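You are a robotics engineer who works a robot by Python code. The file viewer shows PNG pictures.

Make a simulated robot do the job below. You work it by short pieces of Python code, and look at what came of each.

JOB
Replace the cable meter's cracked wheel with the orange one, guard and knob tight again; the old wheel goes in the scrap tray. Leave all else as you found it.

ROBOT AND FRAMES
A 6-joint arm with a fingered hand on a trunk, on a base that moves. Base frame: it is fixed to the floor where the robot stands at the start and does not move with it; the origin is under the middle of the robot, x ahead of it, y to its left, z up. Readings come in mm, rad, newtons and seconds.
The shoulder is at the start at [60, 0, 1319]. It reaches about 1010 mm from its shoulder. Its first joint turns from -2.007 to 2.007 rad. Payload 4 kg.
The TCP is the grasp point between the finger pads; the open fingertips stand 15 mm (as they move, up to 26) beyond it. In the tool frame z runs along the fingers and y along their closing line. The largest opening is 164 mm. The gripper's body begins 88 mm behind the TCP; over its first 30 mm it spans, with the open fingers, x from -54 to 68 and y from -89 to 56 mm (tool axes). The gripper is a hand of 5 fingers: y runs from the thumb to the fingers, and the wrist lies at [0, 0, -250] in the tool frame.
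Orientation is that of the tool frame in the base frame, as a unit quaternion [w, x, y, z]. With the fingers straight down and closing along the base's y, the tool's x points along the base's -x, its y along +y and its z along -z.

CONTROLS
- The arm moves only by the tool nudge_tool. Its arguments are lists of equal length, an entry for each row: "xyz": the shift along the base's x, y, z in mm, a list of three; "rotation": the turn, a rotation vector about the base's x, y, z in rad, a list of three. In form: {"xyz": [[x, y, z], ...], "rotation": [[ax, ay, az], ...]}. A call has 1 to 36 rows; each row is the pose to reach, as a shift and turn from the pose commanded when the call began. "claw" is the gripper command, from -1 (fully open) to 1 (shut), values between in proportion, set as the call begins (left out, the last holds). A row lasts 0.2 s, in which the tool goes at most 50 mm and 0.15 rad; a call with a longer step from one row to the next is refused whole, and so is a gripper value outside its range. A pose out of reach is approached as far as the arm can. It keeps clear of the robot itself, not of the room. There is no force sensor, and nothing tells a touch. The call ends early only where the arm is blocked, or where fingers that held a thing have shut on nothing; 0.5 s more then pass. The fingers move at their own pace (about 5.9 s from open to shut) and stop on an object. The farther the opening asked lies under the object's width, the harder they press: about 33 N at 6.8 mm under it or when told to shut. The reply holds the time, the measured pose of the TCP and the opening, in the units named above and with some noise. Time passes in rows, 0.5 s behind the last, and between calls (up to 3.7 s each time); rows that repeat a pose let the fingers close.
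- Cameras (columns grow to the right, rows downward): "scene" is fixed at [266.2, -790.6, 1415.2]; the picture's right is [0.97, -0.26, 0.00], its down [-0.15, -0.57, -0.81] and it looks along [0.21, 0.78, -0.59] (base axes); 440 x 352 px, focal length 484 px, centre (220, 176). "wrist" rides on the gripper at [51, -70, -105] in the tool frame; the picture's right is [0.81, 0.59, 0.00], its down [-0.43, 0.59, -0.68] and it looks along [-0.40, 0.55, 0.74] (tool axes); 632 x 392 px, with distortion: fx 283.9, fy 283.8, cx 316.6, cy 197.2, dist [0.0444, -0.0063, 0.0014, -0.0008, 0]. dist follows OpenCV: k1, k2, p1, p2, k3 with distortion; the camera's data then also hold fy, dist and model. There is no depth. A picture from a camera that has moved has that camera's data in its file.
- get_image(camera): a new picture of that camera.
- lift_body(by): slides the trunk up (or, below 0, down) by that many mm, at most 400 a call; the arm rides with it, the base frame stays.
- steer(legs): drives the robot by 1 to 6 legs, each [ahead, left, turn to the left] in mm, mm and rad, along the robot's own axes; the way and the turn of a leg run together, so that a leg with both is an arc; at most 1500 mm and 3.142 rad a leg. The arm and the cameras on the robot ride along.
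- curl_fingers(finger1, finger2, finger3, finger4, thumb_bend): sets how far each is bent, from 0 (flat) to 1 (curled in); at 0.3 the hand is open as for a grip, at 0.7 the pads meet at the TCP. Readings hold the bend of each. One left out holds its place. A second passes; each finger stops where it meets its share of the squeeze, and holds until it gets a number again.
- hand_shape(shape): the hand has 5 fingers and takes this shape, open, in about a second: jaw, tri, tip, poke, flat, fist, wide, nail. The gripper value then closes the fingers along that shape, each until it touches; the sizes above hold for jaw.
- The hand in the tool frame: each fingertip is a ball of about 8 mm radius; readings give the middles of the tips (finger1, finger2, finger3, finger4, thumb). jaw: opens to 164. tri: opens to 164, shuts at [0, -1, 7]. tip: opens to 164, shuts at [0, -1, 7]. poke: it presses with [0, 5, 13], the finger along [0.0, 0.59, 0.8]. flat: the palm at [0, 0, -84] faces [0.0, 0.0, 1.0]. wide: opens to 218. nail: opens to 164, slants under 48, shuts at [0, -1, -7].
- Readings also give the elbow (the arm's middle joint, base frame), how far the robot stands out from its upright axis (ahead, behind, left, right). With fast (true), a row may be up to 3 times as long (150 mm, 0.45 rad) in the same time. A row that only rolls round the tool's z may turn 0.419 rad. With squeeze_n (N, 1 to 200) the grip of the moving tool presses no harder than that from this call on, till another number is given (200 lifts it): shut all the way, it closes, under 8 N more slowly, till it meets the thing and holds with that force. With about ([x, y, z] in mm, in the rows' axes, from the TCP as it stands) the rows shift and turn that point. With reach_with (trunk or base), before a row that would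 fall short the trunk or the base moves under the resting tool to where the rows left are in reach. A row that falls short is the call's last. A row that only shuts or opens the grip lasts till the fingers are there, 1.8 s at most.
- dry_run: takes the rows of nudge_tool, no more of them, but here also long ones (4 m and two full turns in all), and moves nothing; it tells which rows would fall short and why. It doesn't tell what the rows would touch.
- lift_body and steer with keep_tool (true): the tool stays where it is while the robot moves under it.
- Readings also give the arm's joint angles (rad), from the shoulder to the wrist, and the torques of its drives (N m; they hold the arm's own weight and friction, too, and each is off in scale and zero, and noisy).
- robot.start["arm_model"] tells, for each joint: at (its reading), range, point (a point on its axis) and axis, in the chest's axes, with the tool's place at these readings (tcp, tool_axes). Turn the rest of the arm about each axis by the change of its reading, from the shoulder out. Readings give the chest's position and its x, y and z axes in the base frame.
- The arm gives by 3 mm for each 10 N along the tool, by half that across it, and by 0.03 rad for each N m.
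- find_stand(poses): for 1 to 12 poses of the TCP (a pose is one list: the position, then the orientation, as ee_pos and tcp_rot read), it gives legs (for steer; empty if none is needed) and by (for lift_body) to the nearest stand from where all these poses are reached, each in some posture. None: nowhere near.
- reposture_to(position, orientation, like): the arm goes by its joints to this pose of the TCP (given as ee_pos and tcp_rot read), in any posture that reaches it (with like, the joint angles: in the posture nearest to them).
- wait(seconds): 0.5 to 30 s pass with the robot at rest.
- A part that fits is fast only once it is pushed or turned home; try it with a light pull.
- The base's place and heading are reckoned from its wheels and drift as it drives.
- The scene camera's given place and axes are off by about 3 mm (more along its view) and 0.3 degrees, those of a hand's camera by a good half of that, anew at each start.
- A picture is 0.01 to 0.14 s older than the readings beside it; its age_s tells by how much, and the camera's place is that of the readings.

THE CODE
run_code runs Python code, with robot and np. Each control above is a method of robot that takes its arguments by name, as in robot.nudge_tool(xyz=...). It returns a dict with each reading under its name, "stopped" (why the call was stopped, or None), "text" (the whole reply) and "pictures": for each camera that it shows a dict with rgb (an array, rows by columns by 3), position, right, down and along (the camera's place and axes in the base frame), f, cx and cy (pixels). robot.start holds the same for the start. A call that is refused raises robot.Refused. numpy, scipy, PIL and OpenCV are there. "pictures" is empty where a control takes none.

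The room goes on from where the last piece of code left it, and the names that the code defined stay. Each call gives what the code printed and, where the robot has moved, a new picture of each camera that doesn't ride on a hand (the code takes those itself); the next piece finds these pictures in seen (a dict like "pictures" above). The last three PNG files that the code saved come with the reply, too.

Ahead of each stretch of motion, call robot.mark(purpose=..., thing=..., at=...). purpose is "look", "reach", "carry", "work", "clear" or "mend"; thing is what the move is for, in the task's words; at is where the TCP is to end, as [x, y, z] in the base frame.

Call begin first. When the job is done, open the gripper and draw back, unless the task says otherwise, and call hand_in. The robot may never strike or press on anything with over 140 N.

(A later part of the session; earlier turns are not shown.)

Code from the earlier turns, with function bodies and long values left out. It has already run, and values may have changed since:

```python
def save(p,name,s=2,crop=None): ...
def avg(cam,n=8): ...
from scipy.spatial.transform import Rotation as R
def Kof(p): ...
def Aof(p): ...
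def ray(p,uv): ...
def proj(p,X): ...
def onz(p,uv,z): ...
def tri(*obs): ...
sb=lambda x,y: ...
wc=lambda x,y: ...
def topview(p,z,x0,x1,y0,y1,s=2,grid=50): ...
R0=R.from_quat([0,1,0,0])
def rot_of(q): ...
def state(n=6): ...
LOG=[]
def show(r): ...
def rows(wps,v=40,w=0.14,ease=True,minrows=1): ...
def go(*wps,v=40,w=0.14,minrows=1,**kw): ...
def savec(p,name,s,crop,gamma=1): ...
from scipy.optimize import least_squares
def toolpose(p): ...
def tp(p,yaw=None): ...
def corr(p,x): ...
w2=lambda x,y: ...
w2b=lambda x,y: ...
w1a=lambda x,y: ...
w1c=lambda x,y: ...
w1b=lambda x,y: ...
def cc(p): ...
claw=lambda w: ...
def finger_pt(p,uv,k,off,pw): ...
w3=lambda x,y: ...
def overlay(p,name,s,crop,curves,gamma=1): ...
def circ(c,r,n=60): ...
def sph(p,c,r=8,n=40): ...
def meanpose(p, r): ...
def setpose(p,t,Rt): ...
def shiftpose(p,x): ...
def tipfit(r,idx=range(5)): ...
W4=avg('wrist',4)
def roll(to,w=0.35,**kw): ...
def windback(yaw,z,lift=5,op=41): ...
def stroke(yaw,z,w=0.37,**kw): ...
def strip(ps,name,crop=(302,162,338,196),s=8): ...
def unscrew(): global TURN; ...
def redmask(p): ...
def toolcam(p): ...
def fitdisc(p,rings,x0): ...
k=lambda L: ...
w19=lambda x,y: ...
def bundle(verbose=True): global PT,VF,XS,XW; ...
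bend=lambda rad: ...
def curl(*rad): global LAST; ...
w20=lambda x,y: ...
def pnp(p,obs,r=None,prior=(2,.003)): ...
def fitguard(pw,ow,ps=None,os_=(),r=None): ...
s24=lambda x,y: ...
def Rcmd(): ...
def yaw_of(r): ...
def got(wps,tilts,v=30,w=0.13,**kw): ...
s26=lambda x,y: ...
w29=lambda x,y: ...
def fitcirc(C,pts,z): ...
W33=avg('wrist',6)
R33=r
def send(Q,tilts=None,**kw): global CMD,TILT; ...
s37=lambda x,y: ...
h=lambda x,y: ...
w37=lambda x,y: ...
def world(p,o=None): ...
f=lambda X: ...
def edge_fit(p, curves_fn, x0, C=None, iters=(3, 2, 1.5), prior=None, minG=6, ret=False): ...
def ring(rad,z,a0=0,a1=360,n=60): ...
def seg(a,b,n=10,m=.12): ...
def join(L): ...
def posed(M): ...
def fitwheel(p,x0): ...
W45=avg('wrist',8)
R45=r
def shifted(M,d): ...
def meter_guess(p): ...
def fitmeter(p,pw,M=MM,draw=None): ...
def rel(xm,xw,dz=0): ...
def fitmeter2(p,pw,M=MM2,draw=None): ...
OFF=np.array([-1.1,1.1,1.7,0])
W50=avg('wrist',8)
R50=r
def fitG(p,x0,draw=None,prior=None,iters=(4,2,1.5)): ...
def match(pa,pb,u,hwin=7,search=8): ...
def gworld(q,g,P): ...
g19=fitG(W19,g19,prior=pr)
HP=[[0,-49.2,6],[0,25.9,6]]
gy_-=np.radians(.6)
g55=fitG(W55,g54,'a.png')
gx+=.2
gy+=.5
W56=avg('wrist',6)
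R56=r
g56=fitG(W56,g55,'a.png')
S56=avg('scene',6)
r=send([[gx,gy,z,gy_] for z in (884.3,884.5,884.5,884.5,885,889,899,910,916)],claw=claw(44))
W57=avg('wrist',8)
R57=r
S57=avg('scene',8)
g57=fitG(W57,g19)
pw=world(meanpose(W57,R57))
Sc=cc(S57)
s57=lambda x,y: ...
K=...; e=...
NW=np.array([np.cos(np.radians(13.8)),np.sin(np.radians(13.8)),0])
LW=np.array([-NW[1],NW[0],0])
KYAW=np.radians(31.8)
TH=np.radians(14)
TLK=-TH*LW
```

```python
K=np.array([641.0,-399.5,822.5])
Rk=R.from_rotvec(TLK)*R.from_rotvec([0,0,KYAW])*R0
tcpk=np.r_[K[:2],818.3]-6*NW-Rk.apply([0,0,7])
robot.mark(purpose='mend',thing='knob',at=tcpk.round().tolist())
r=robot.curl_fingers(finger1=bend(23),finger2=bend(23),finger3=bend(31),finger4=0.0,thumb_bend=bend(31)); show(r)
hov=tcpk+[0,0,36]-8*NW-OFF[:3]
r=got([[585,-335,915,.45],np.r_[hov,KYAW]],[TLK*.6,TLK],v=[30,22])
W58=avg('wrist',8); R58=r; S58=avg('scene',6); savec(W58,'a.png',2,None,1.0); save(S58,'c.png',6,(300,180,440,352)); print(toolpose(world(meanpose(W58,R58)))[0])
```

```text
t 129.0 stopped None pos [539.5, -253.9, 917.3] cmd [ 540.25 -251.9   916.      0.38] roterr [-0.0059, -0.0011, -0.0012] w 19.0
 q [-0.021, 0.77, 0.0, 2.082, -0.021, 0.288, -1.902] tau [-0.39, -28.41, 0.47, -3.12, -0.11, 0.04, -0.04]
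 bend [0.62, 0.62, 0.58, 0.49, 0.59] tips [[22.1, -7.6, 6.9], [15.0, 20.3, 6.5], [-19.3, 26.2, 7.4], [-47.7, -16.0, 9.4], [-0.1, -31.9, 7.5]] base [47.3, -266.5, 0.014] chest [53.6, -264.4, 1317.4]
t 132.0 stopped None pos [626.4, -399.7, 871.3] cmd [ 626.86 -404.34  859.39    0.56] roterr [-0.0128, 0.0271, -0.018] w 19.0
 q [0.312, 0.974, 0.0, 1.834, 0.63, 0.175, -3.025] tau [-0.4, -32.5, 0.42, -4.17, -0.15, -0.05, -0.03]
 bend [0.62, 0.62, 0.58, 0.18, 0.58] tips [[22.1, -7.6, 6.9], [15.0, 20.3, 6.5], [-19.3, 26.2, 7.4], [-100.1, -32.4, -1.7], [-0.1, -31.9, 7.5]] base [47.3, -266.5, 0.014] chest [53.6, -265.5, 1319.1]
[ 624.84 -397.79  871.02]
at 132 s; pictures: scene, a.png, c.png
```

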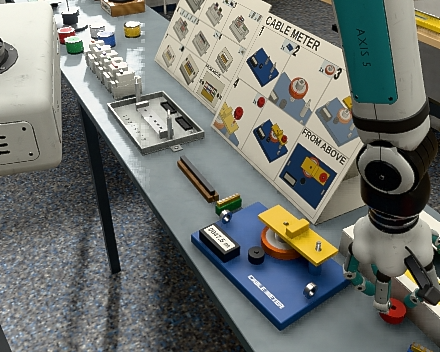

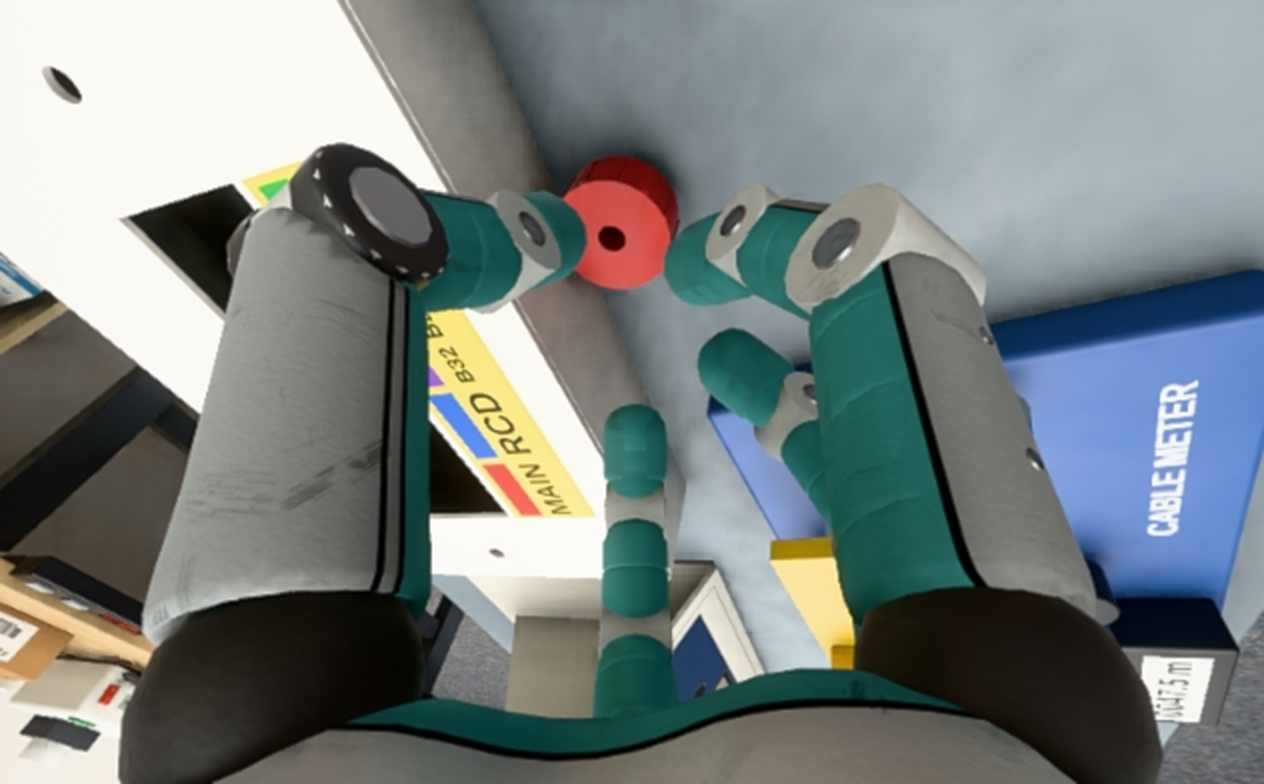

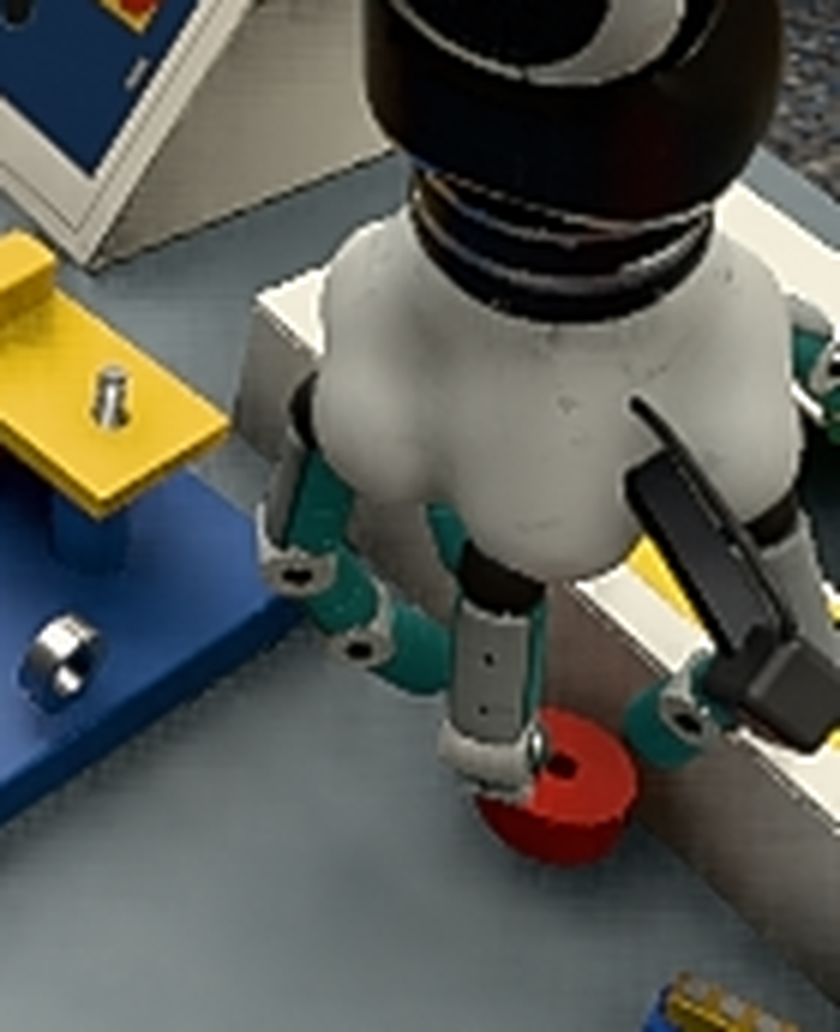

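```python
print(R58['text'])
d=tcpk-toolpose(world(meanpose(W58,R58)))[0]
print(robot.dry_run(xyz=[[0,0,0]],rotation=[[0,0,0]])['text'])
print(robot.dry_run(xyz=[d.tolist()],rotation=[[0,0,0]])['text'])
```

```text
time_s: 132.0
ee_pos: [626.4, -399.7, 871.3]
tcp_rot: [0.107, -0.264, 0.958, -0.008]
grip_width: 19.0
shape: fingers
bend: [0.62, 0.62, 0.58, 0.18, 0.58]
fingertips: [[22.1, -7.6, 6.9], [15.0, 20.3, 6.5], [-19.3, 26.2, 7.4], [-100.1, -32.4, -1.7], [-0.1, -31.9, 7.5]]
joint angles: [0.312, 0.974, 0.0, 1.834, 0.63, 0.175, -3.025]
joint torques: [-0.4, -32.5, 0.42, -4.17, -0.15, -0.05, -0.03]
elbow: [412.3, -358.0, 1487.8]
out of reach, approached as far as the arm can: row 9 (row 9: joint 6 at its end (1 is at the shoulder); short by 11.0 mm and 0.035 rad)
joints allow a turn about the tool's z of: [6.109, 0.0]
trunk travel left (down, up): [-847.0, 143.0]
robot x, y, heading: [47.3, -266.5, 0.014]
stands out: [687.0, 344.0, 316.0, 308.0]
chest position: [53.6, -265.5, 1319.1]
chest axes: [[1.0, 0.0088, -0.0018], [-0.0088, 1.0, -0.0002], [0.0018, 0.0002, 1.0]]
every row is in reach
fingertips at the last pose, as now bent (base frame): [[612.0, -418.0, 860.0], [605.0, -391.0, 859.0], [631.0, -368.0, 866.0], [726.0, -379.0, 895.0], [644.0, -428.0, 866.0]]
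every row is in reach
fingertips at the last pose, as now bent (base frame): [[621.0, -422.0, 814.0], [614.0, -394.0, 813.0], [639.0, -372.0, 820.0], [735.0, -382.0, 849.0], [652.0, -432.0, 820.0]]
at 132 s; pictures: scene
```

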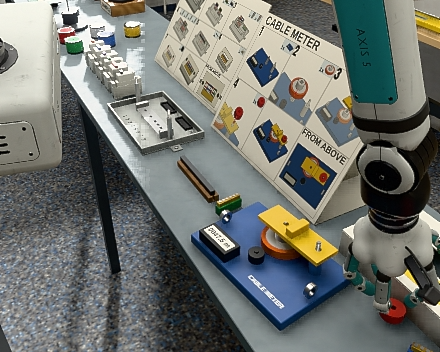

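```python
AM=robot.start['arm_model']
def fk(q,chest,hd=.01):
    Rr=R.identity(); t=np.zeros(3)
    for i in range(7):
        ax=np.array(AM['axis'][i])
        if not ax.any(): continue
        Ri=R.from_rotvec(ax/np.linalg.norm(ax)*(q[i]-AM['at'][i])); p=np.array(AM['point'][i]); t=t+Rr.apply(p-Ri.apply(p)); Rr=Rr*Ri
    H=R.from_rotvec([0,0,hd]); return np.array(chest)+H.apply(t+Rr.apply(AM['tcp'])),H*Rr*R.from_matrix(np.array(AM['tool_axes']).T)
def ik(p,Rt,q0,chest):
    def res(q):
        a,b=fk(q,chest); return np.r_[a-p,300*(b*Rt.inv()).as_rotvec(),q[2]]
    s=least_squares(res,q0); return s.x.round(3).tolist(),round(np.abs(s.fun).max(),2)
print(fk(R58['joint angles'],R58['chest position'])[0])
for dz in (0,-100,-150,-200): print(dz,ik(tcpk,Rk,R58['joint angles'],np.array(R58['chest position'])+[0,0,dz]))
```

```text
[ 627.26 -397.36  872.45]
0 ([0.328, 1.104, 0.0, 1.747, 1.003, 0.154, -3.428], np.float64(0.0))
-100 ([0.328, 0.849, 0.0, 1.887, 0.584, 0.236, -3.001], np.float64(0.0))
-150 ([0.328, 0.727, -0.0, 1.931, 0.446, 0.304, -2.858], np.float64(0.0))
-200 ([0.328, 0.611, -0.0, 1.958, 0.35, 0.386, -2.756], np.float64(0.0))
at 132 s; pictures: none, as the robot has not moved
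```

```python
r=robot.lift_body(by=-170,keep_tool=True); LAST=r; print(r['text'])
W59=avg('wrist',8); R59=r; S59=avg('scene',6); savec(W59,'a.png',2,None,1.0); pw=world(meanpose(W59,R59)); t,Rt=toolpose(pw); print(t,(Rt*Rk.inv()).as_rotvec().round(4).tolist())
KM=join([ring(17.6,0,n=90),ring(4.15,0,n=30),ring(17.6,15,-110,2,30)])
def fitknob(p,x0,draw=None,prior=np.array([9,9,9,.3,.3,1e-4]),iters=(5,3,1.5)):
    x=edge_fit(p,posed(KM),np.array(x0,float),toolcam(p),iters=iters,prior=prior); print('knob in tool',x[:3],np.degrees(x[3:5]))
    if draw: overlay(setpose(p,np.zeros(3),R.identity()),draw,5,(200,50,430,280),[posed(KM)(x)[0]])
    return x
def kguess(pw,K):
    t,Rt=toolpose(pw); z=Rt.inv().apply([0,0,-1]); return np.r_[Rt.inv().apply(K-t),-z[1],z[0],0]
flat=np.array([9,9,9,.002,.002,1e-4])
k59=fitknob(W59,kguess(pw,K),'b.png',flat); print(t+Rt.apply(k59[:3]))
pw4=meanpose(W4,LOG[3][1]); k4=fitknob(W4,kguess(pw4,PT['knob']),None,flat); t4,R4=toolpose(pw4); print(t4+R4.apply(k4[:3]))
```

```text
time_s: 135.1
ee_pos: [626.8, -399.4, 871.5]
tcp_rot: [0.107, -0.264, 0.958, -0.008]
grip_width: 19.0
shape: fingers
bend: [0.62, 0.62, 0.58, 0.0, 0.58]
fingertips: [[22.1, -7.6, 6.9], [15.0, 20.3, 6.5], [-19.3, 26.2, 7.4], [-112.0, -36.1, -11.0], [-0.1, -31.9, 7.5]]
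joint angles: [0.312, 0.565, 0.0, 1.972, 0.251, 0.424, -2.632]
joint torques: [-0.52, -27.91, 0.6, -6.58, 0.06, -0.33, -0.09]
elbow: [323.5, -329.4, 1423.2]
trunk travel left (down, up): [-677.0, 313.0]
robot x, y, heading: [47.3, -266.5, 0.014]
stands out: [697.0, 344.0, 316.0, 308.0]
chest position: [53.6, -265.6, 1148.9]
chest axes: [[1.0, 0.0088, -0.0015], [-0.0088, 1.0, -0.0003], [0.0015, 0.0003, 1.0]]
[ 625.24 -397.49  871.17] [-0.0145, 0.0265, -0.0192]
n 121 median 0.16524872014427128
knob in tool [-1.98 -8.46 47.95] [-4.18 12.17]
[ 641.24 -401.88  825.35]
n 145 median 0.19193723482065733
knob in tool [ 1.16 -0.58 -2.54] [0.53 0.05]
[ 559.82 -298.74  892.  ]
at 135 s; pictures: scene, a.png, b.png
```

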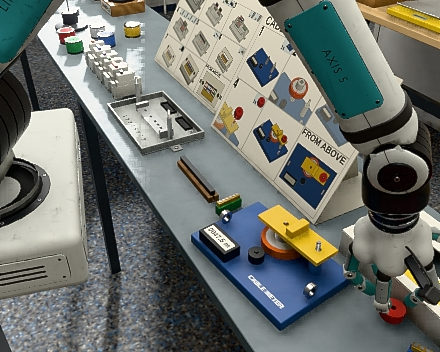

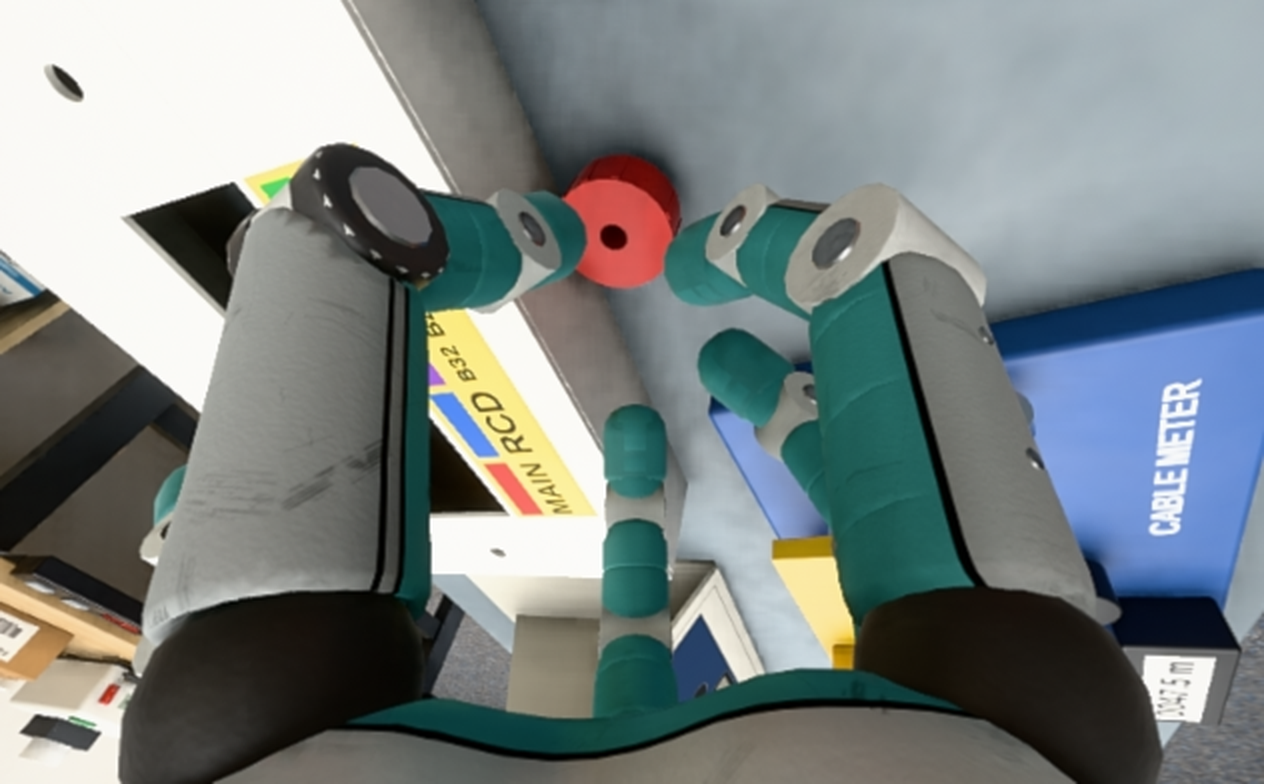

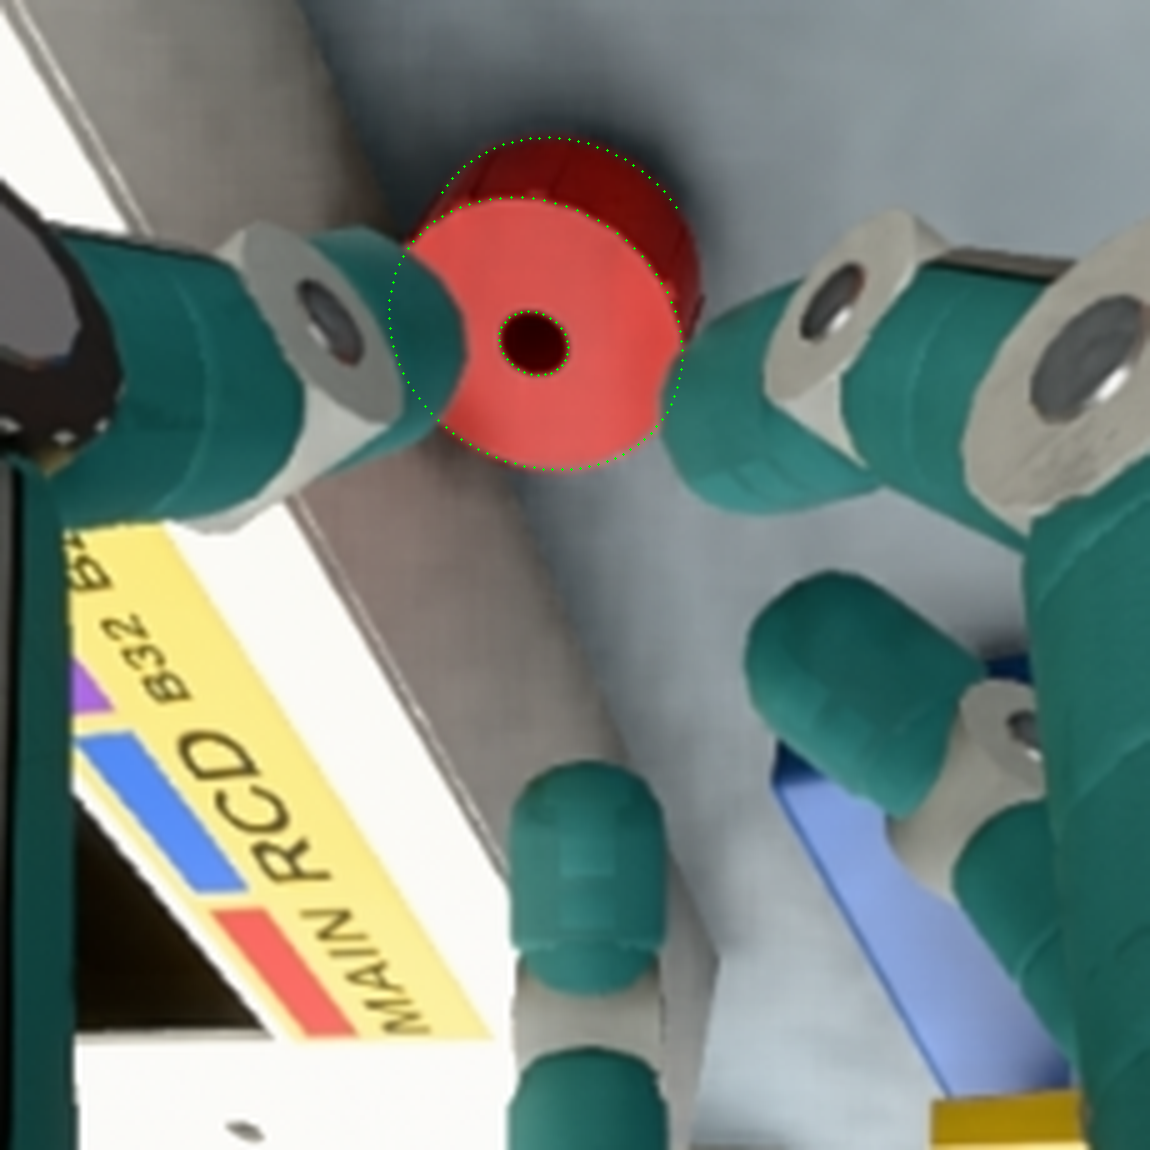

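```python
KM=join([ring(18,0,n=90),ring(4.25,0,n=30),ring(18,15,-110,2,30)])
k4=fitknob(W4,kguess(pw4,PT['knob']),None,flat); print(t4+R4.apply(k4[:3]))
k59=fitknob(W59,kguess(pw,K),None,flat); K=t+Rt.apply(k59[:3]); print(K)
C=cc(pw); w59=lambda x,y:np.array([200+x/5,50+y/5])
for u in [(302,5),(390,205),(545,560),(625,745)]: X=onz(C,w59(*u),803)-K; print('foot',X@NW,X@LW)
for u in [(20,0),(150,230),(300,505),(505,855)]: X=onz(C,w59(*u),849)-K; print('top',X@NW,X@LW)
OFF=np.array([-.5,.3,.7,0])
e=(Rt*Rk.inv()).as_rotvec(); CMD=np.r_[t-OFF[:3],KYAW+e[2]]; TILT=Rt*(R.from_rotvec([0,0,CMD[3]])*R0).inv()
tcpk=np.r_[K[:2],818.3]-6.5*NW-Rk.apply([0,0,7]); print(tcpk)
r=got([np.r_[tcpk-OFF[:3]+[0,0,24]-5*NW,KYAW],np.r_[tcpk-OFF[:3]+[0,0,8]-2.5*NW,KYAW],np.r_[tcpk-OFF[:3],KYAW]],[TLK]*3,v=[12,9,5],squeeze_n=5)
W60=avg('wrist',8); R60=r; S60=avg('scene',6); savec(W60,'a.png',2,None,.8); pw=world(meanpose(W60,R60)); t,Rt=toolpose(pw); print(t)
k60=fitknob(W60,kguess(pw,K),'b.png',flat); print(t+Rt.apply(k60[:3]))
for f in r['fingertips']: X=t+Rt.apply(f)-K; print(round(X@NW,1),round(X@LW,1),round(X[2],1))
```

```text
n 145 median 0.2036975309864236
knob in tool [ 0.26  0.73 -0.55] [1.08 0.06]
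[ 558.45 -297.92  890.02]
n 120 median 0.17431484167815706
knob in tool [-2.96 -7.3  50.89] [-4.17 12.67]
[ 642.09 -400.27  822.59]
foot 20.157644426171693 -37.556231619342014
foot 20.14682942612075 -13.068680462061526
foot 20.304345396739023 44.84695260385581
foot 20.549326795150222 85.62618719606968
top 21.79787994926253 -54.21465724213419
top 21.800371957475267 -32.85911190642437
top 22.382000714167212 0.13190649608905872
top 21.15834950107998 60.9386273037945
[ 634.13 -402.22  825.09]
t 136.9 stopped None pos [636.2, -404.8, 826.5] cmd [ 634.63 -402.52  824.39    0.56] roterr [0.0026, 0.0024, -0.0016] w 19.0
 q [0.33, 0.682, 0.0, 1.934, 0.4, 0.346, -2.808] tau [-0.49, -30.35, 0.42, -5.47, 0.04, -0.3, -0.02]
 bend [0.62, 0.62, 0.58, 0.0, 0.58] tips [[22.1, -7.6, 6.9], [15.0, 20.3, 6.5], [-19.3, 26.2, 7.4], [-112.0, -36.1, -11.0], [-0.1, -31.9, 7.5]] base [47.3, -266.5, 0.014] chest [53.7, -265.7, 1149.0]
[ 634.31 -402.36  825.34]
n 132 median 0.12110806299394253
knob in tool [-7.6  -1.2   6.24] [-4.05 13.27]
[ 642.65 -399.08  821.12]
-24.6 -14.1 -8.5
-26.4 14.6 -8.4
3.8 30.7 -1.9
103.5 -0.4 41.7
3.3 -30.5 -2.2
at 137 s; pictures: scene, a.png, b.png
```

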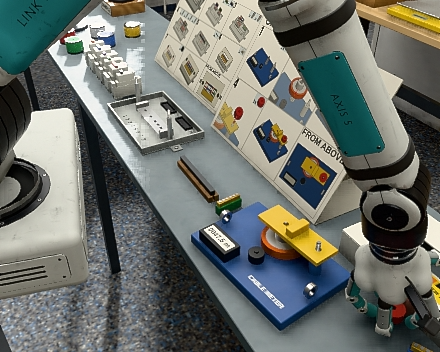

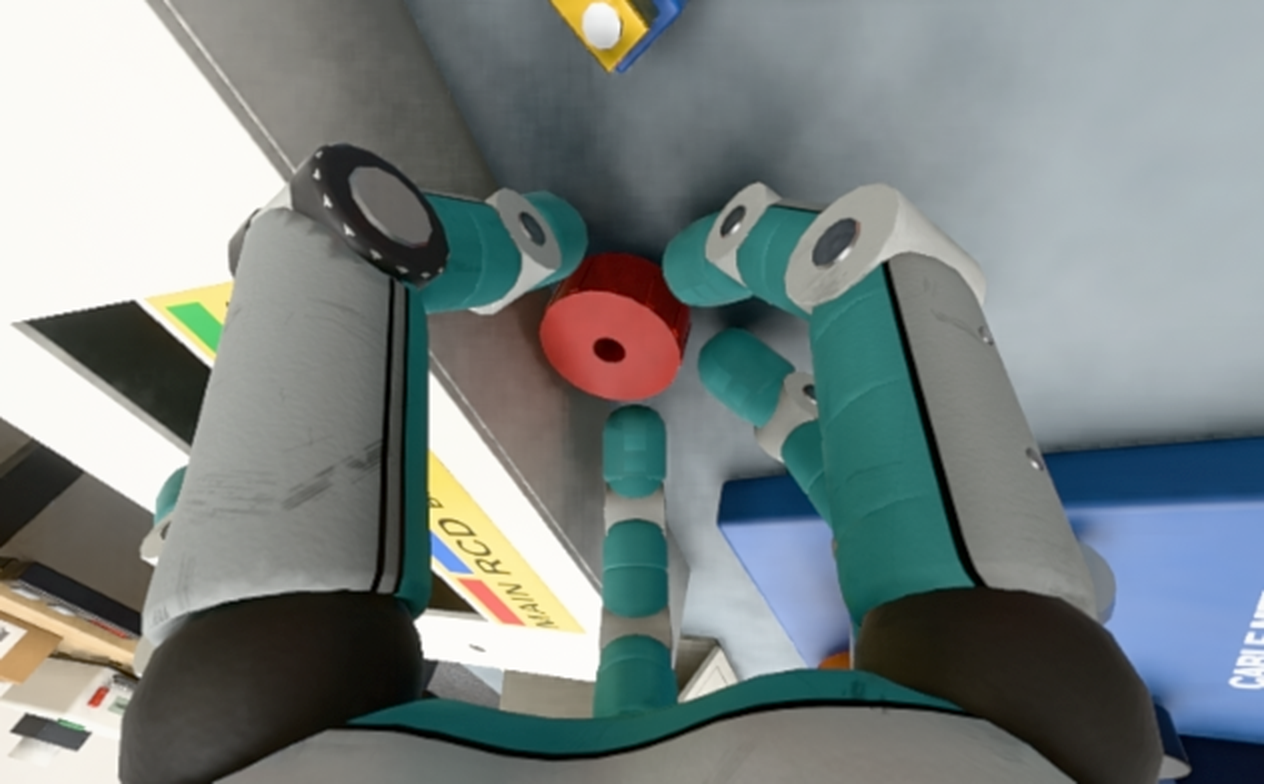

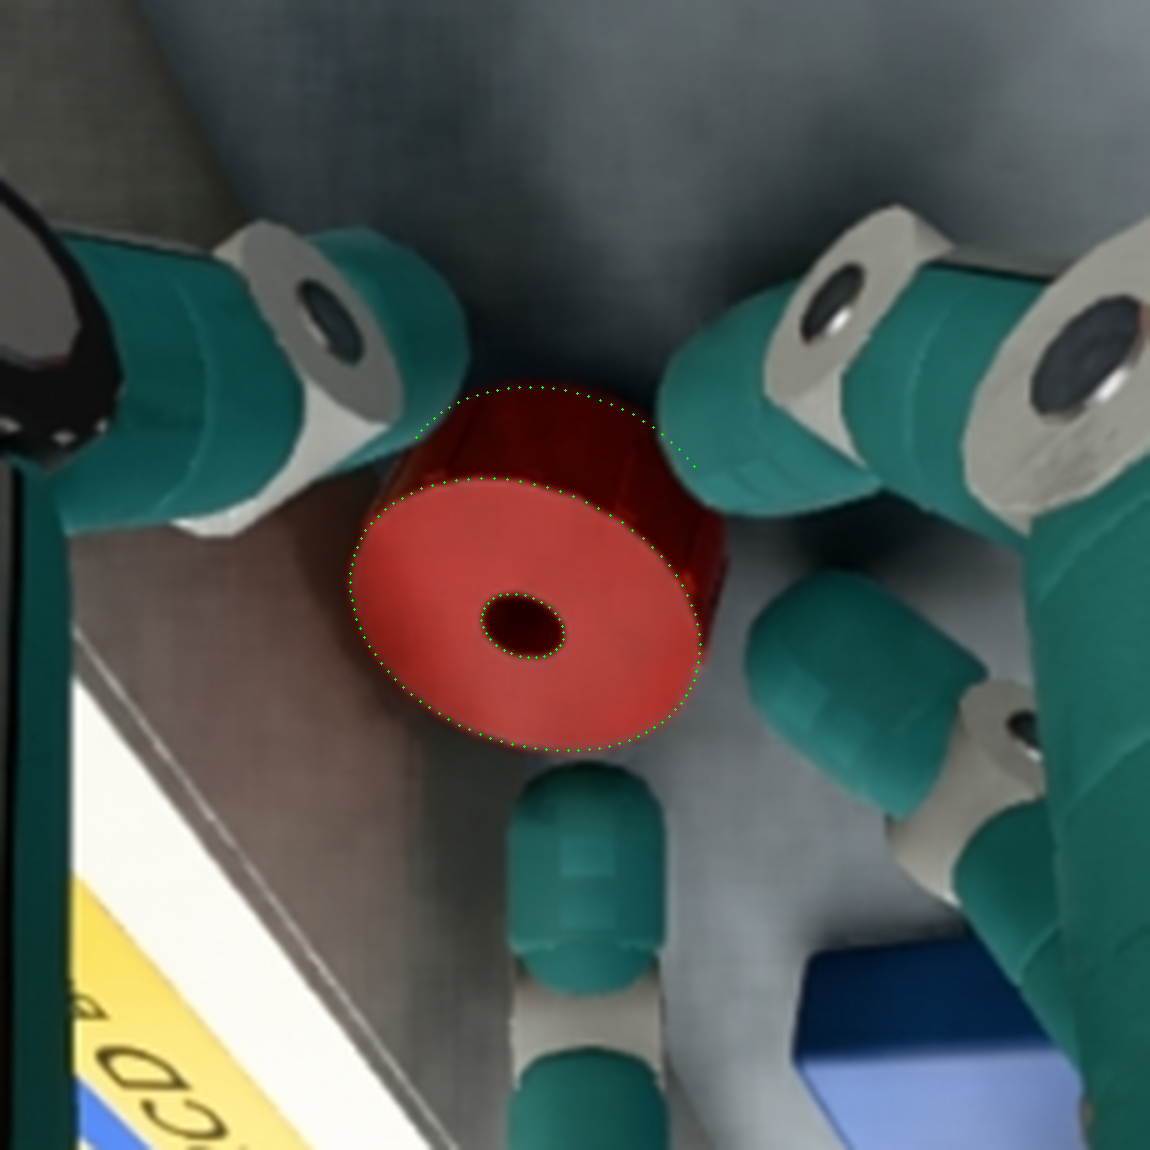

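```python
r=send([CMD+np.r_[1.0*NW+.5*LW+[0,0,-2.2],0]])
r=curl(None,None,21,None,21)
W61=avg('wrist',6); R61=r; pw=world(meanpose(W61,R61)); t,Rt=toolpose(pw); print(t)
k61=fitknob(W61,kguess(pw,K),'b.png'); print(t+Rt.apply(k61[:3]))
for f in r['fingertips']: X=t+Rt.apply(f)-K; print(round(X@NW,1),round(X@LW,1),round(X[2],1))
```

```text
t 137.4 stopped None pos [635.6, -403.0, 822.2] cmd [ 635.49 -401.8   822.19    0.56] roterr [0.0026, 0.0024, -0.0016] w 19.0
 q [0.326, 0.689, 0.0, 1.929, 0.401, 0.342, -2.806] tau [-0.41, -30.62, 0.57, -5.32, 0.04, -0.26, -0.01]
 bend [0.62, 0.62, 0.58, 0.0, 0.58] tips [[22.1, -7.6, 6.9], [15.0, 20.3, 6.5], [-19.3, 26.2, 7.4], [-112.0, -36.1, -11.0], [-0.1, -31.9, 7.5]] base [47.3, -266.5, 0.014] chest [53.9, -265.7, 1149.0]
t 138.7 stopped None pos [635.4, -403.0, 822.5] cmd [ 635.49 -401.8   822.19    0.56] roterr [0.0026, 0.0024, -0.0016] w 12.8
 q [0.326, 0.689, 0.0, 1.929, 0.401, 0.342, -2.808] tau [-0.35, -29.99, 0.43, -5.81, -0.01, -0.19, -0.06]
 bend [0.62, 0.62, 0.6, 0.0, 0.62] tips [[22.1, -7.6, 6.9], [15.0, 20.3, 6.5], [-17.3, 23.6, 7.8], [-112.0, -36.1, -11.0], [-0.3, -23.5, 5.9]] base [47.3, -266.5, 0.014] chest [53.8, -265.7, 1149.0]
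[ 634.66 -400.41  821.65]
n 109 median 0.10299714696616216
knob in tool [-7.18  1.36  3.47] [-3.97 12.85]
[ 640.69 -395.33  819.83]
-23.8 -12.3 -12.2
-25.6 16.4 -12.1
3.6 29.4 -6.2
104.3 1.4 38.0
1.4 -20.6 -4.9
at 139 s; pictures: scene, b.png
```

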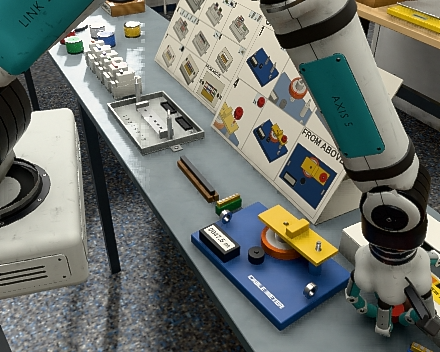

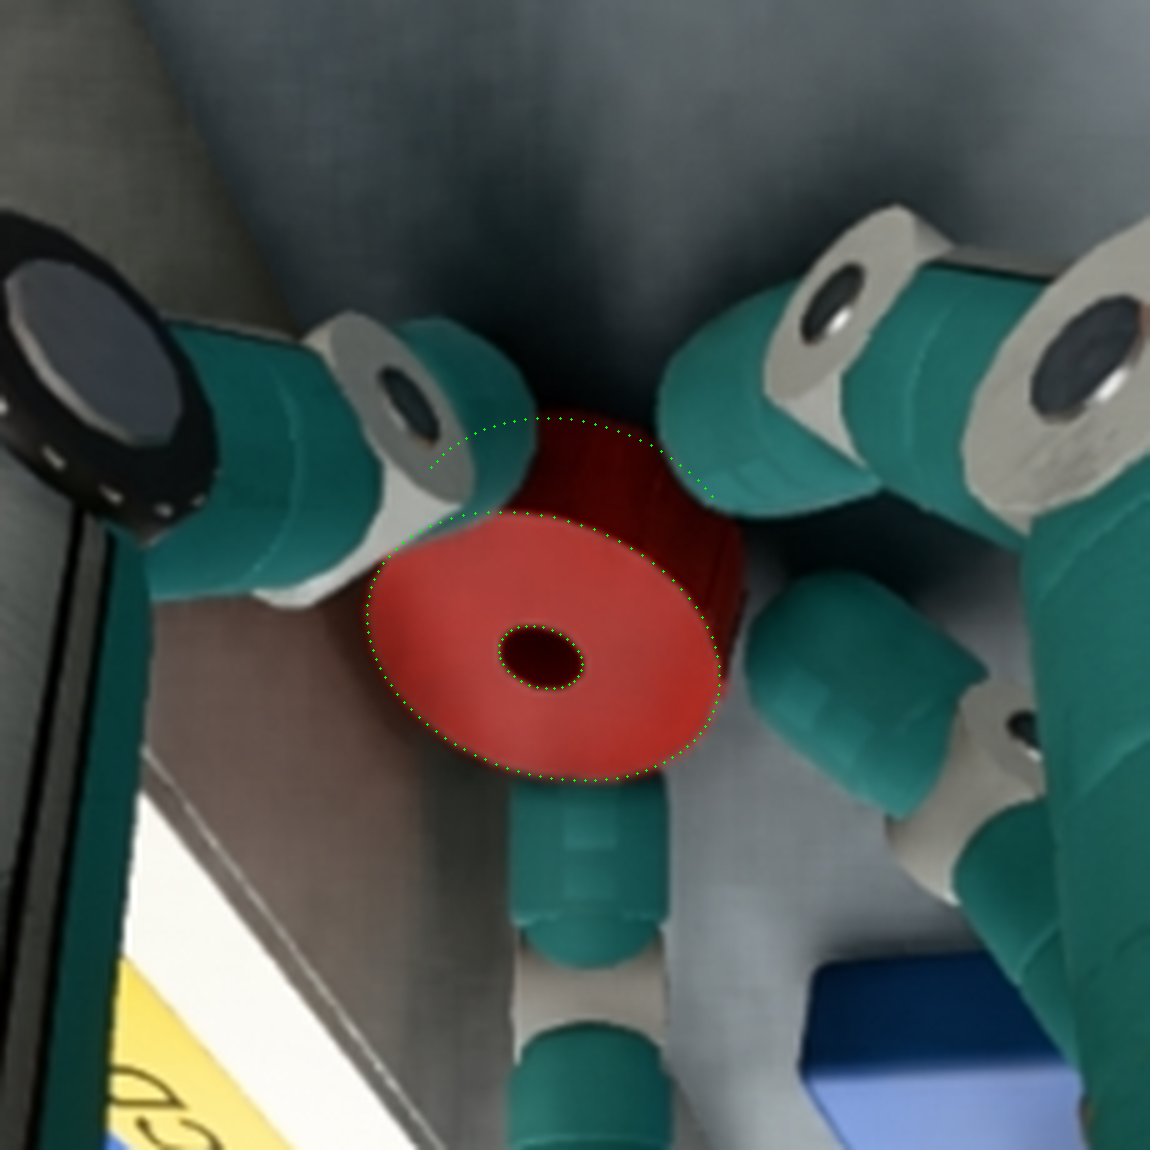

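```python
robot.mark(purpose='mend',thing='knob',at=[539,-450,823])
c0=CMD.copy()
r=send([c0+np.r_[-d*NW+[0,0,.8],0] for d in (2,7,14,20)])
W62=avg('wrist',4); k62=fitknob(W62,k61,'a.png')
assert np.linalg.norm(k62[:3]-k61[:3])<4
r=go(c0+np.r_[-105*NW-22*LW+[0,0,.5],0],v=18)
W63=avg('wrist',6); R63=r; pw=world(meanpose(W63,R63)); t,Rt=toolpose(pw); print(t)
k63=fitknob(W63,k62,'b.png'); print(t+Rt.apply(k63[:3]))
```

```text
t 140.0 stopped None pos [616.7, -407.1, 822.6] cmd [ 616.06 -406.57  822.99    0.56] roterr [0.0026, 0.0024, -0.0016] w 12.9
 q [0.349, 0.66, 0.0, 1.988, 0.447, 0.319, -2.876] tau [-0.57, -28.64, 0.47, -5.85, -0.1, -0.08, -0.01]
 bend [0.62, 0.62, 0.61, 0.0, 0.62] tips [[22.1, -7.6, 6.9], [15.0, 20.3, 6.5], [-16.0, 20.0, 7.1], [-112.0, -36.1, -11.0], [-0.3, -23.5, 5.9]] base [47.3, -266.5, 0.014] chest [53.7, -265.8, 1149.0]
n 106 median 0.11135907004567525
knob in tool [-6.48 -0.23  3.18] [-2.96 12.24]
t 141.0 stopped None pos [560.6, -440.3, 824.1] cmd [ 538.76 -448.21  822.69    0.56] roterr [-0.007, 0.0184, -0.0112] w 12.9
 q [0.452, 0.597, 0.0, 2.11, 0.497, 0.29, -3.026] tau [-0.74, -26.52, 0.35, -5.19, -0.02, -0.14, -0.07]
 bend [0.62, 0.62, 0.61, 0.0, 0.62] tips [[22.1, -7.6, 6.9], [15.0, 20.3, 6.5], [-16.0, 20.0, 7.1], [-112.0, -36.1, -11.0], [-0.3, -23.5, 5.9]] base [47.3, -266.5, 0.014] chest [53.2, -266.0, 1149.0]
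[ 559.99 -438.17  823.69]
n 106 median 0.11708040651842569
knob in tool [-6.64 -0.18  3.31] [-3.23 12.69]
[ 566.33 -434.77  821.87]
at 141 s; pictures: scene, a.png, b.png
```

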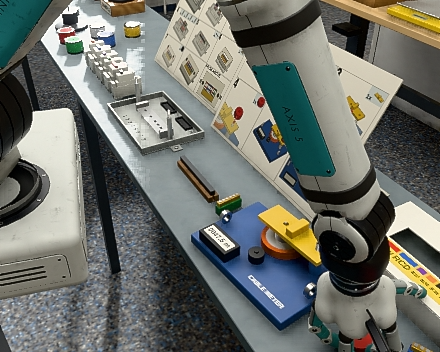

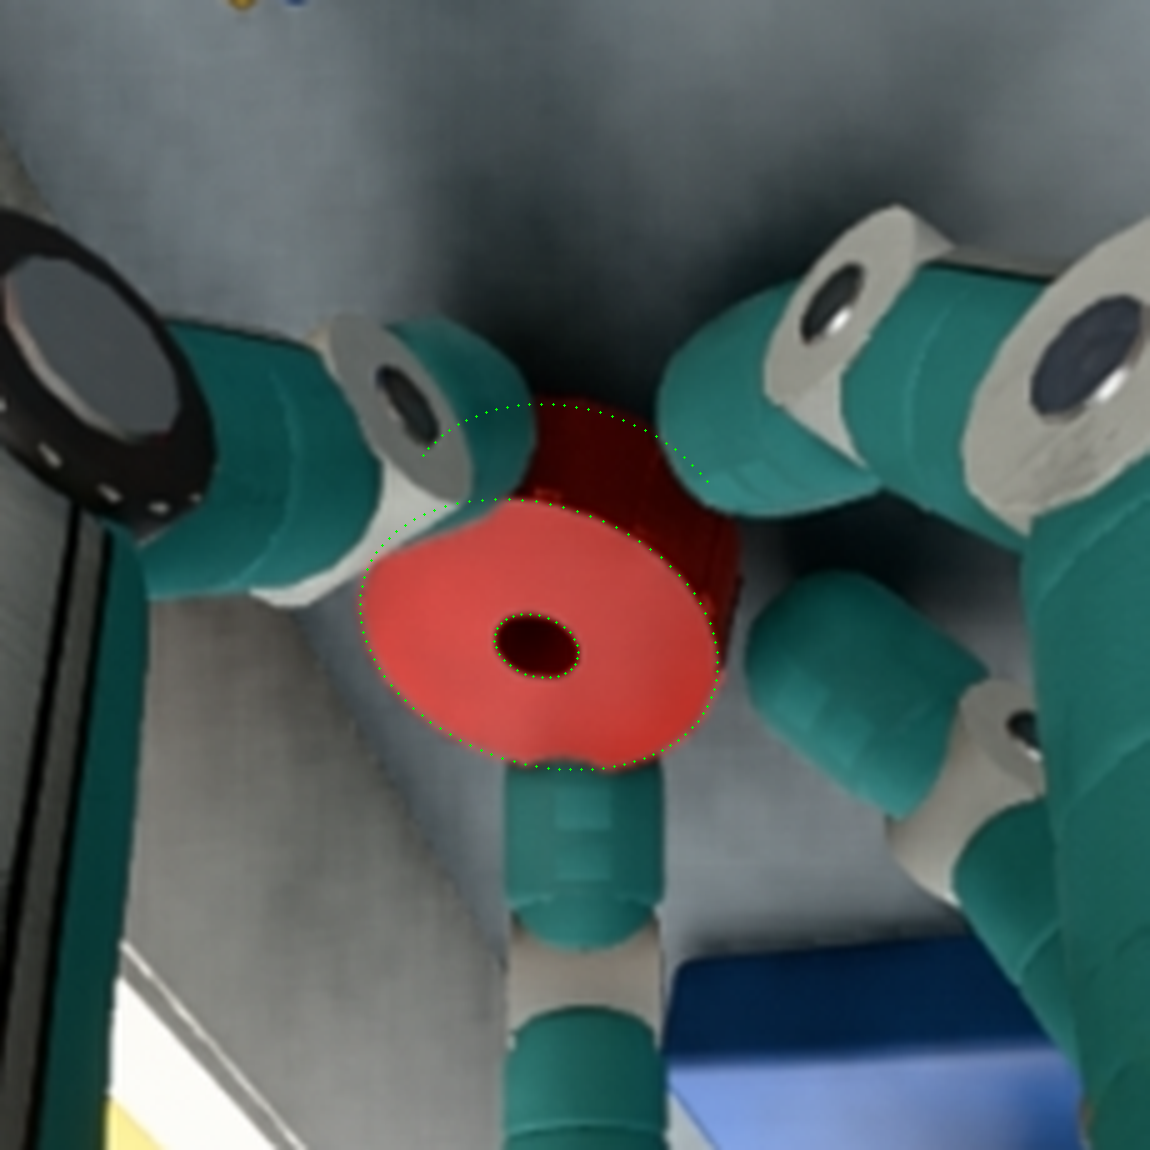

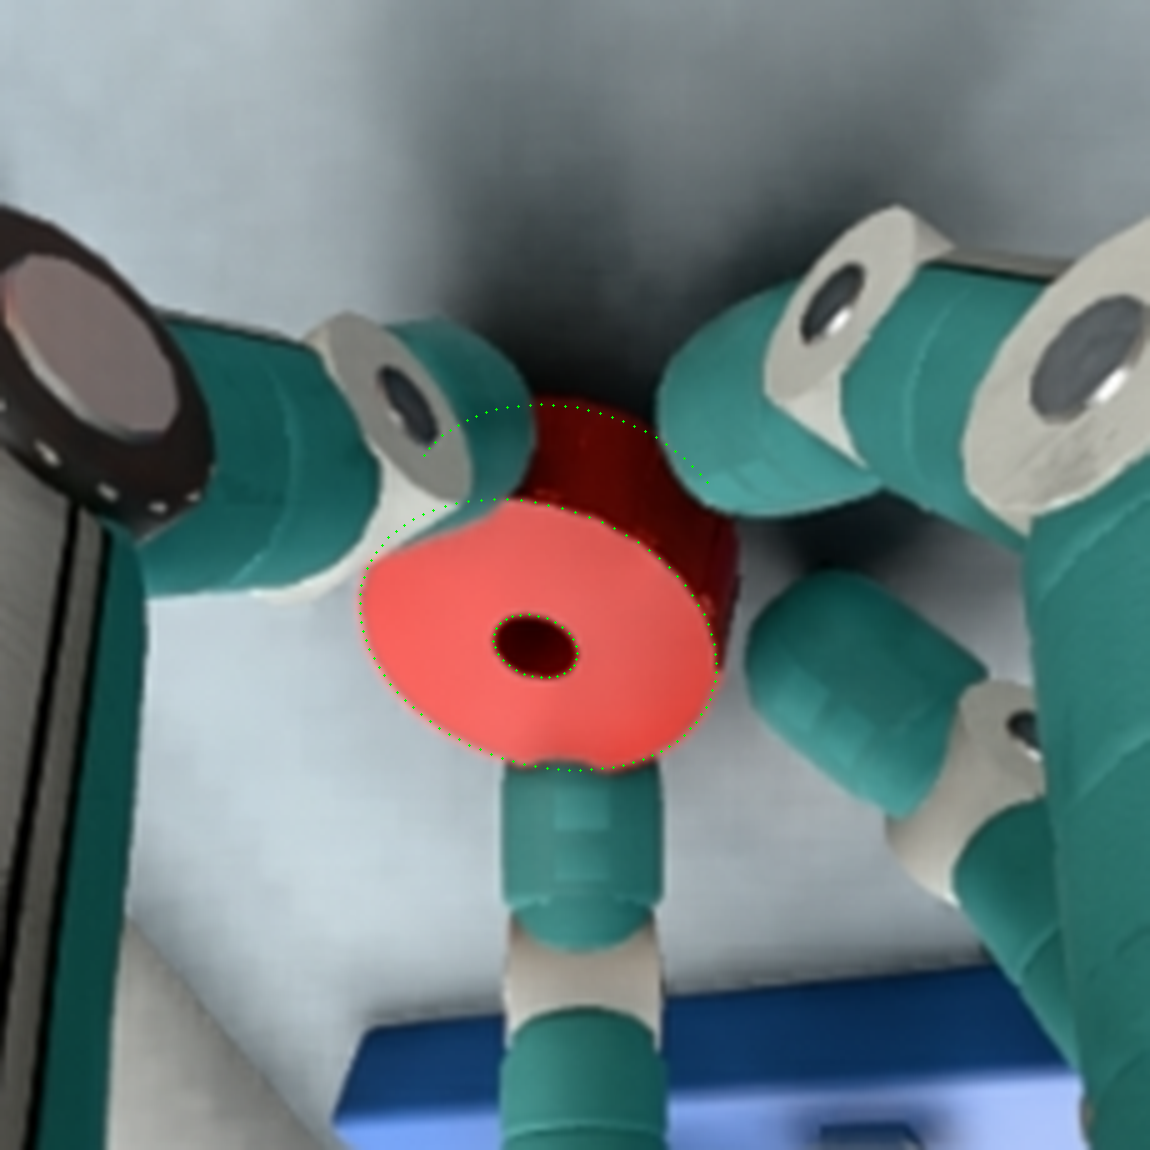

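```python
e=(Rt*Rk.inv()).as_rotvec(); CMD=np.r_[t-OFF[:3],KYAW+e[2]]; TILT=Rt*(R.from_rotvec([0,0,CMD[3]])*R0).inv()
r=got([CMD+np.r_[-16*NW+[0,0,-.9],-.2]],[TILT.as_rotvec()],v=8)
r=curl(28,28,32,32,32)
W64=avg('wrist',6); R64=r; pw=world(meanpose(W64,R64)); t,Rt=toolpose(pw); print(t)
k64=fitknob(W64,np.r_[k63[:3],kguess(pw,K)[3:]],'a.png',flat); K2=t+Rt.apply(k64[:3]); print(K2)
```

```text
t 142.1 stopped None pos [544.8, -442.8, 823.8] cmd [ 544.95 -442.29  822.09    0.34] roterr [-0.002, 0.001, 0.0045] w 12.9
 q [0.473, 0.579, 0.0, 2.15, 0.543, 0.272, -2.897] tau [-0.09, -27.14, 0.17, -4.63, 0.04, -0.19, -0.04]
 bend [0.62, 0.62, 0.61, 0.0, 0.62] tips [[22.1, -7.6, 6.9], [15.0, 20.3, 6.5], [-16.0, 20.0, 7.1], [-112.0, -36.1, -11.0], [-0.3, -23.5, 5.9]] base [47.3, -266.5, 0.014] chest [53.3, -265.9, 1149.0]
t 143.4 stopped None pos [545.1, -442.6, 823.9] cmd [ 544.95 -442.29  822.09    0.34] roterr [-0.0005, 0.0011, 0.009] w 20.1
 q [0.471, 0.579, 0.0, 2.15, 0.541, 0.272, -2.896] tau [0.09, -26.41, 0.6, -4.47, -0.06, -0.12, -0.04]
 bend [0.6, 0.6, 0.59, 0.17, 0.58] tips [[27.5, -8.4, 7.3], [16.7, 23.6, 7.2], [-18.9, 25.3, 8.5], [-100.9, -32.8, -1.4], [-0.5, -31.9, 6.4]] base [47.3, -266.5, 0.014] chest [53.4, -265.9, 1149.0]
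[ 543.65 -440.29  823.65]
n 130 median 0.14642670105130276
knob in tool [-6.92 -0.91  4.5 ] [-1.67 13.19]
[ 551.26 -438.6   820.79]
at 143 s; pictures: scene, a.png
```

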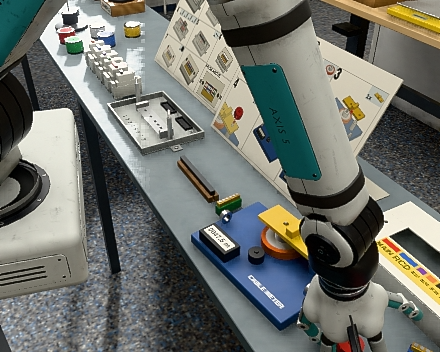

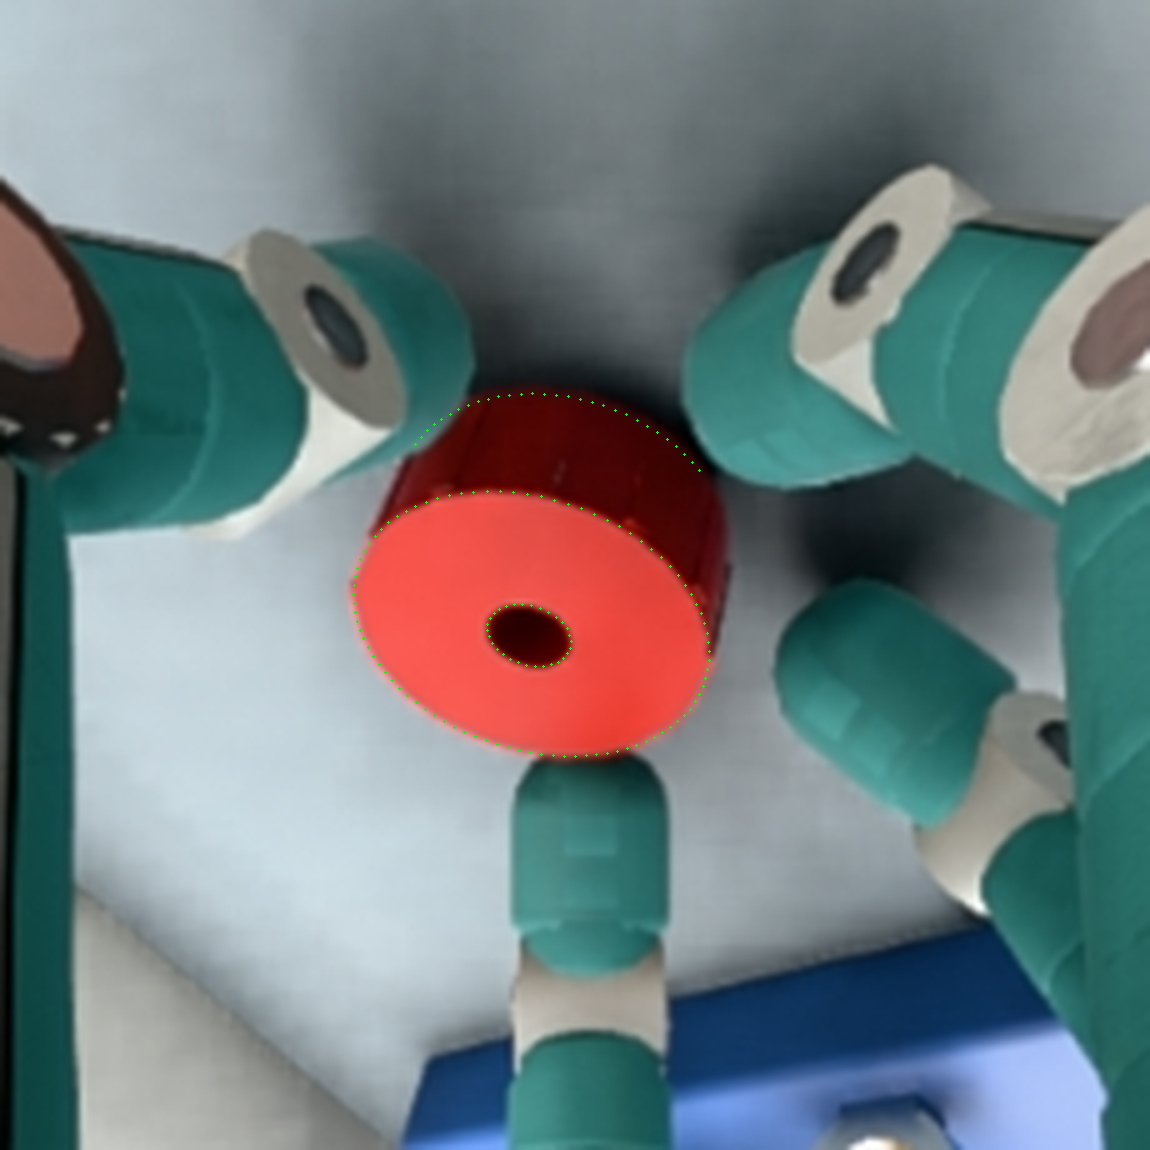

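```python
OFF=np.r_[t-CMD[:3],0]; print(OFF)
robot.mark(purpose='reach',thing='knob',at=[551,-439,821])
tg=np.r_[K2[:2],821.2]-OFF[:3]
r=got([np.r_[(CMD[:3]+tg)/2+[0,0,1],.42],np.r_[tg,0.9]],[TILT.as_rotvec()*.45,[0,0,0]],v=10,w=.045)
W65=avg('wrist',6); R65=r; pw=world(meanpose(W65,R65)); t,Rt=toolpose(pw); print(tp(pw))
k65=fitknob(W65,kguess(pw,K2),'a.png',flat); print(t+Rt.apply(k65[:3]))
```

```text
[-1.3   2.    1.56  0.  ]
t 147.1 stopped None pos [553.8, -440.1, 821.5] cmd [ 552.57 -440.6   819.64    0.9 ] roterr [-0.0045, 0.0001, 0.0005] w 21.0
 q [0.387, 0.646, 0.0, 1.99, -0.002, 0.504, -2.848] tau [0.2, -28.56, 0.29, -4.65, -0.13, -0.02, -0.05]
 bend [0.6, 0.6, 0.58, 0.42, 0.58] tips [[27.5, -8.4, 7.3], [16.7, 23.6, 7.2], [-18.5, 26.0, 8.0], [-60.3, -19.7, 14.1], [-0.5, -31.9, 6.4]] base [47.3, -266.5, 0.014] chest [53.6, -265.8, 1149.0]
(array([ 551.64, -437.88,  821.14]), [-0.0028, -0.0004, -0.0007])
n 125 median 0.14634273007119852
knob in tool [ 0.67 -0.91  0.51] [0.7  0.89]
[ 551.93 -438.97  820.64]
at 147 s; pictures: scene, a.png
```

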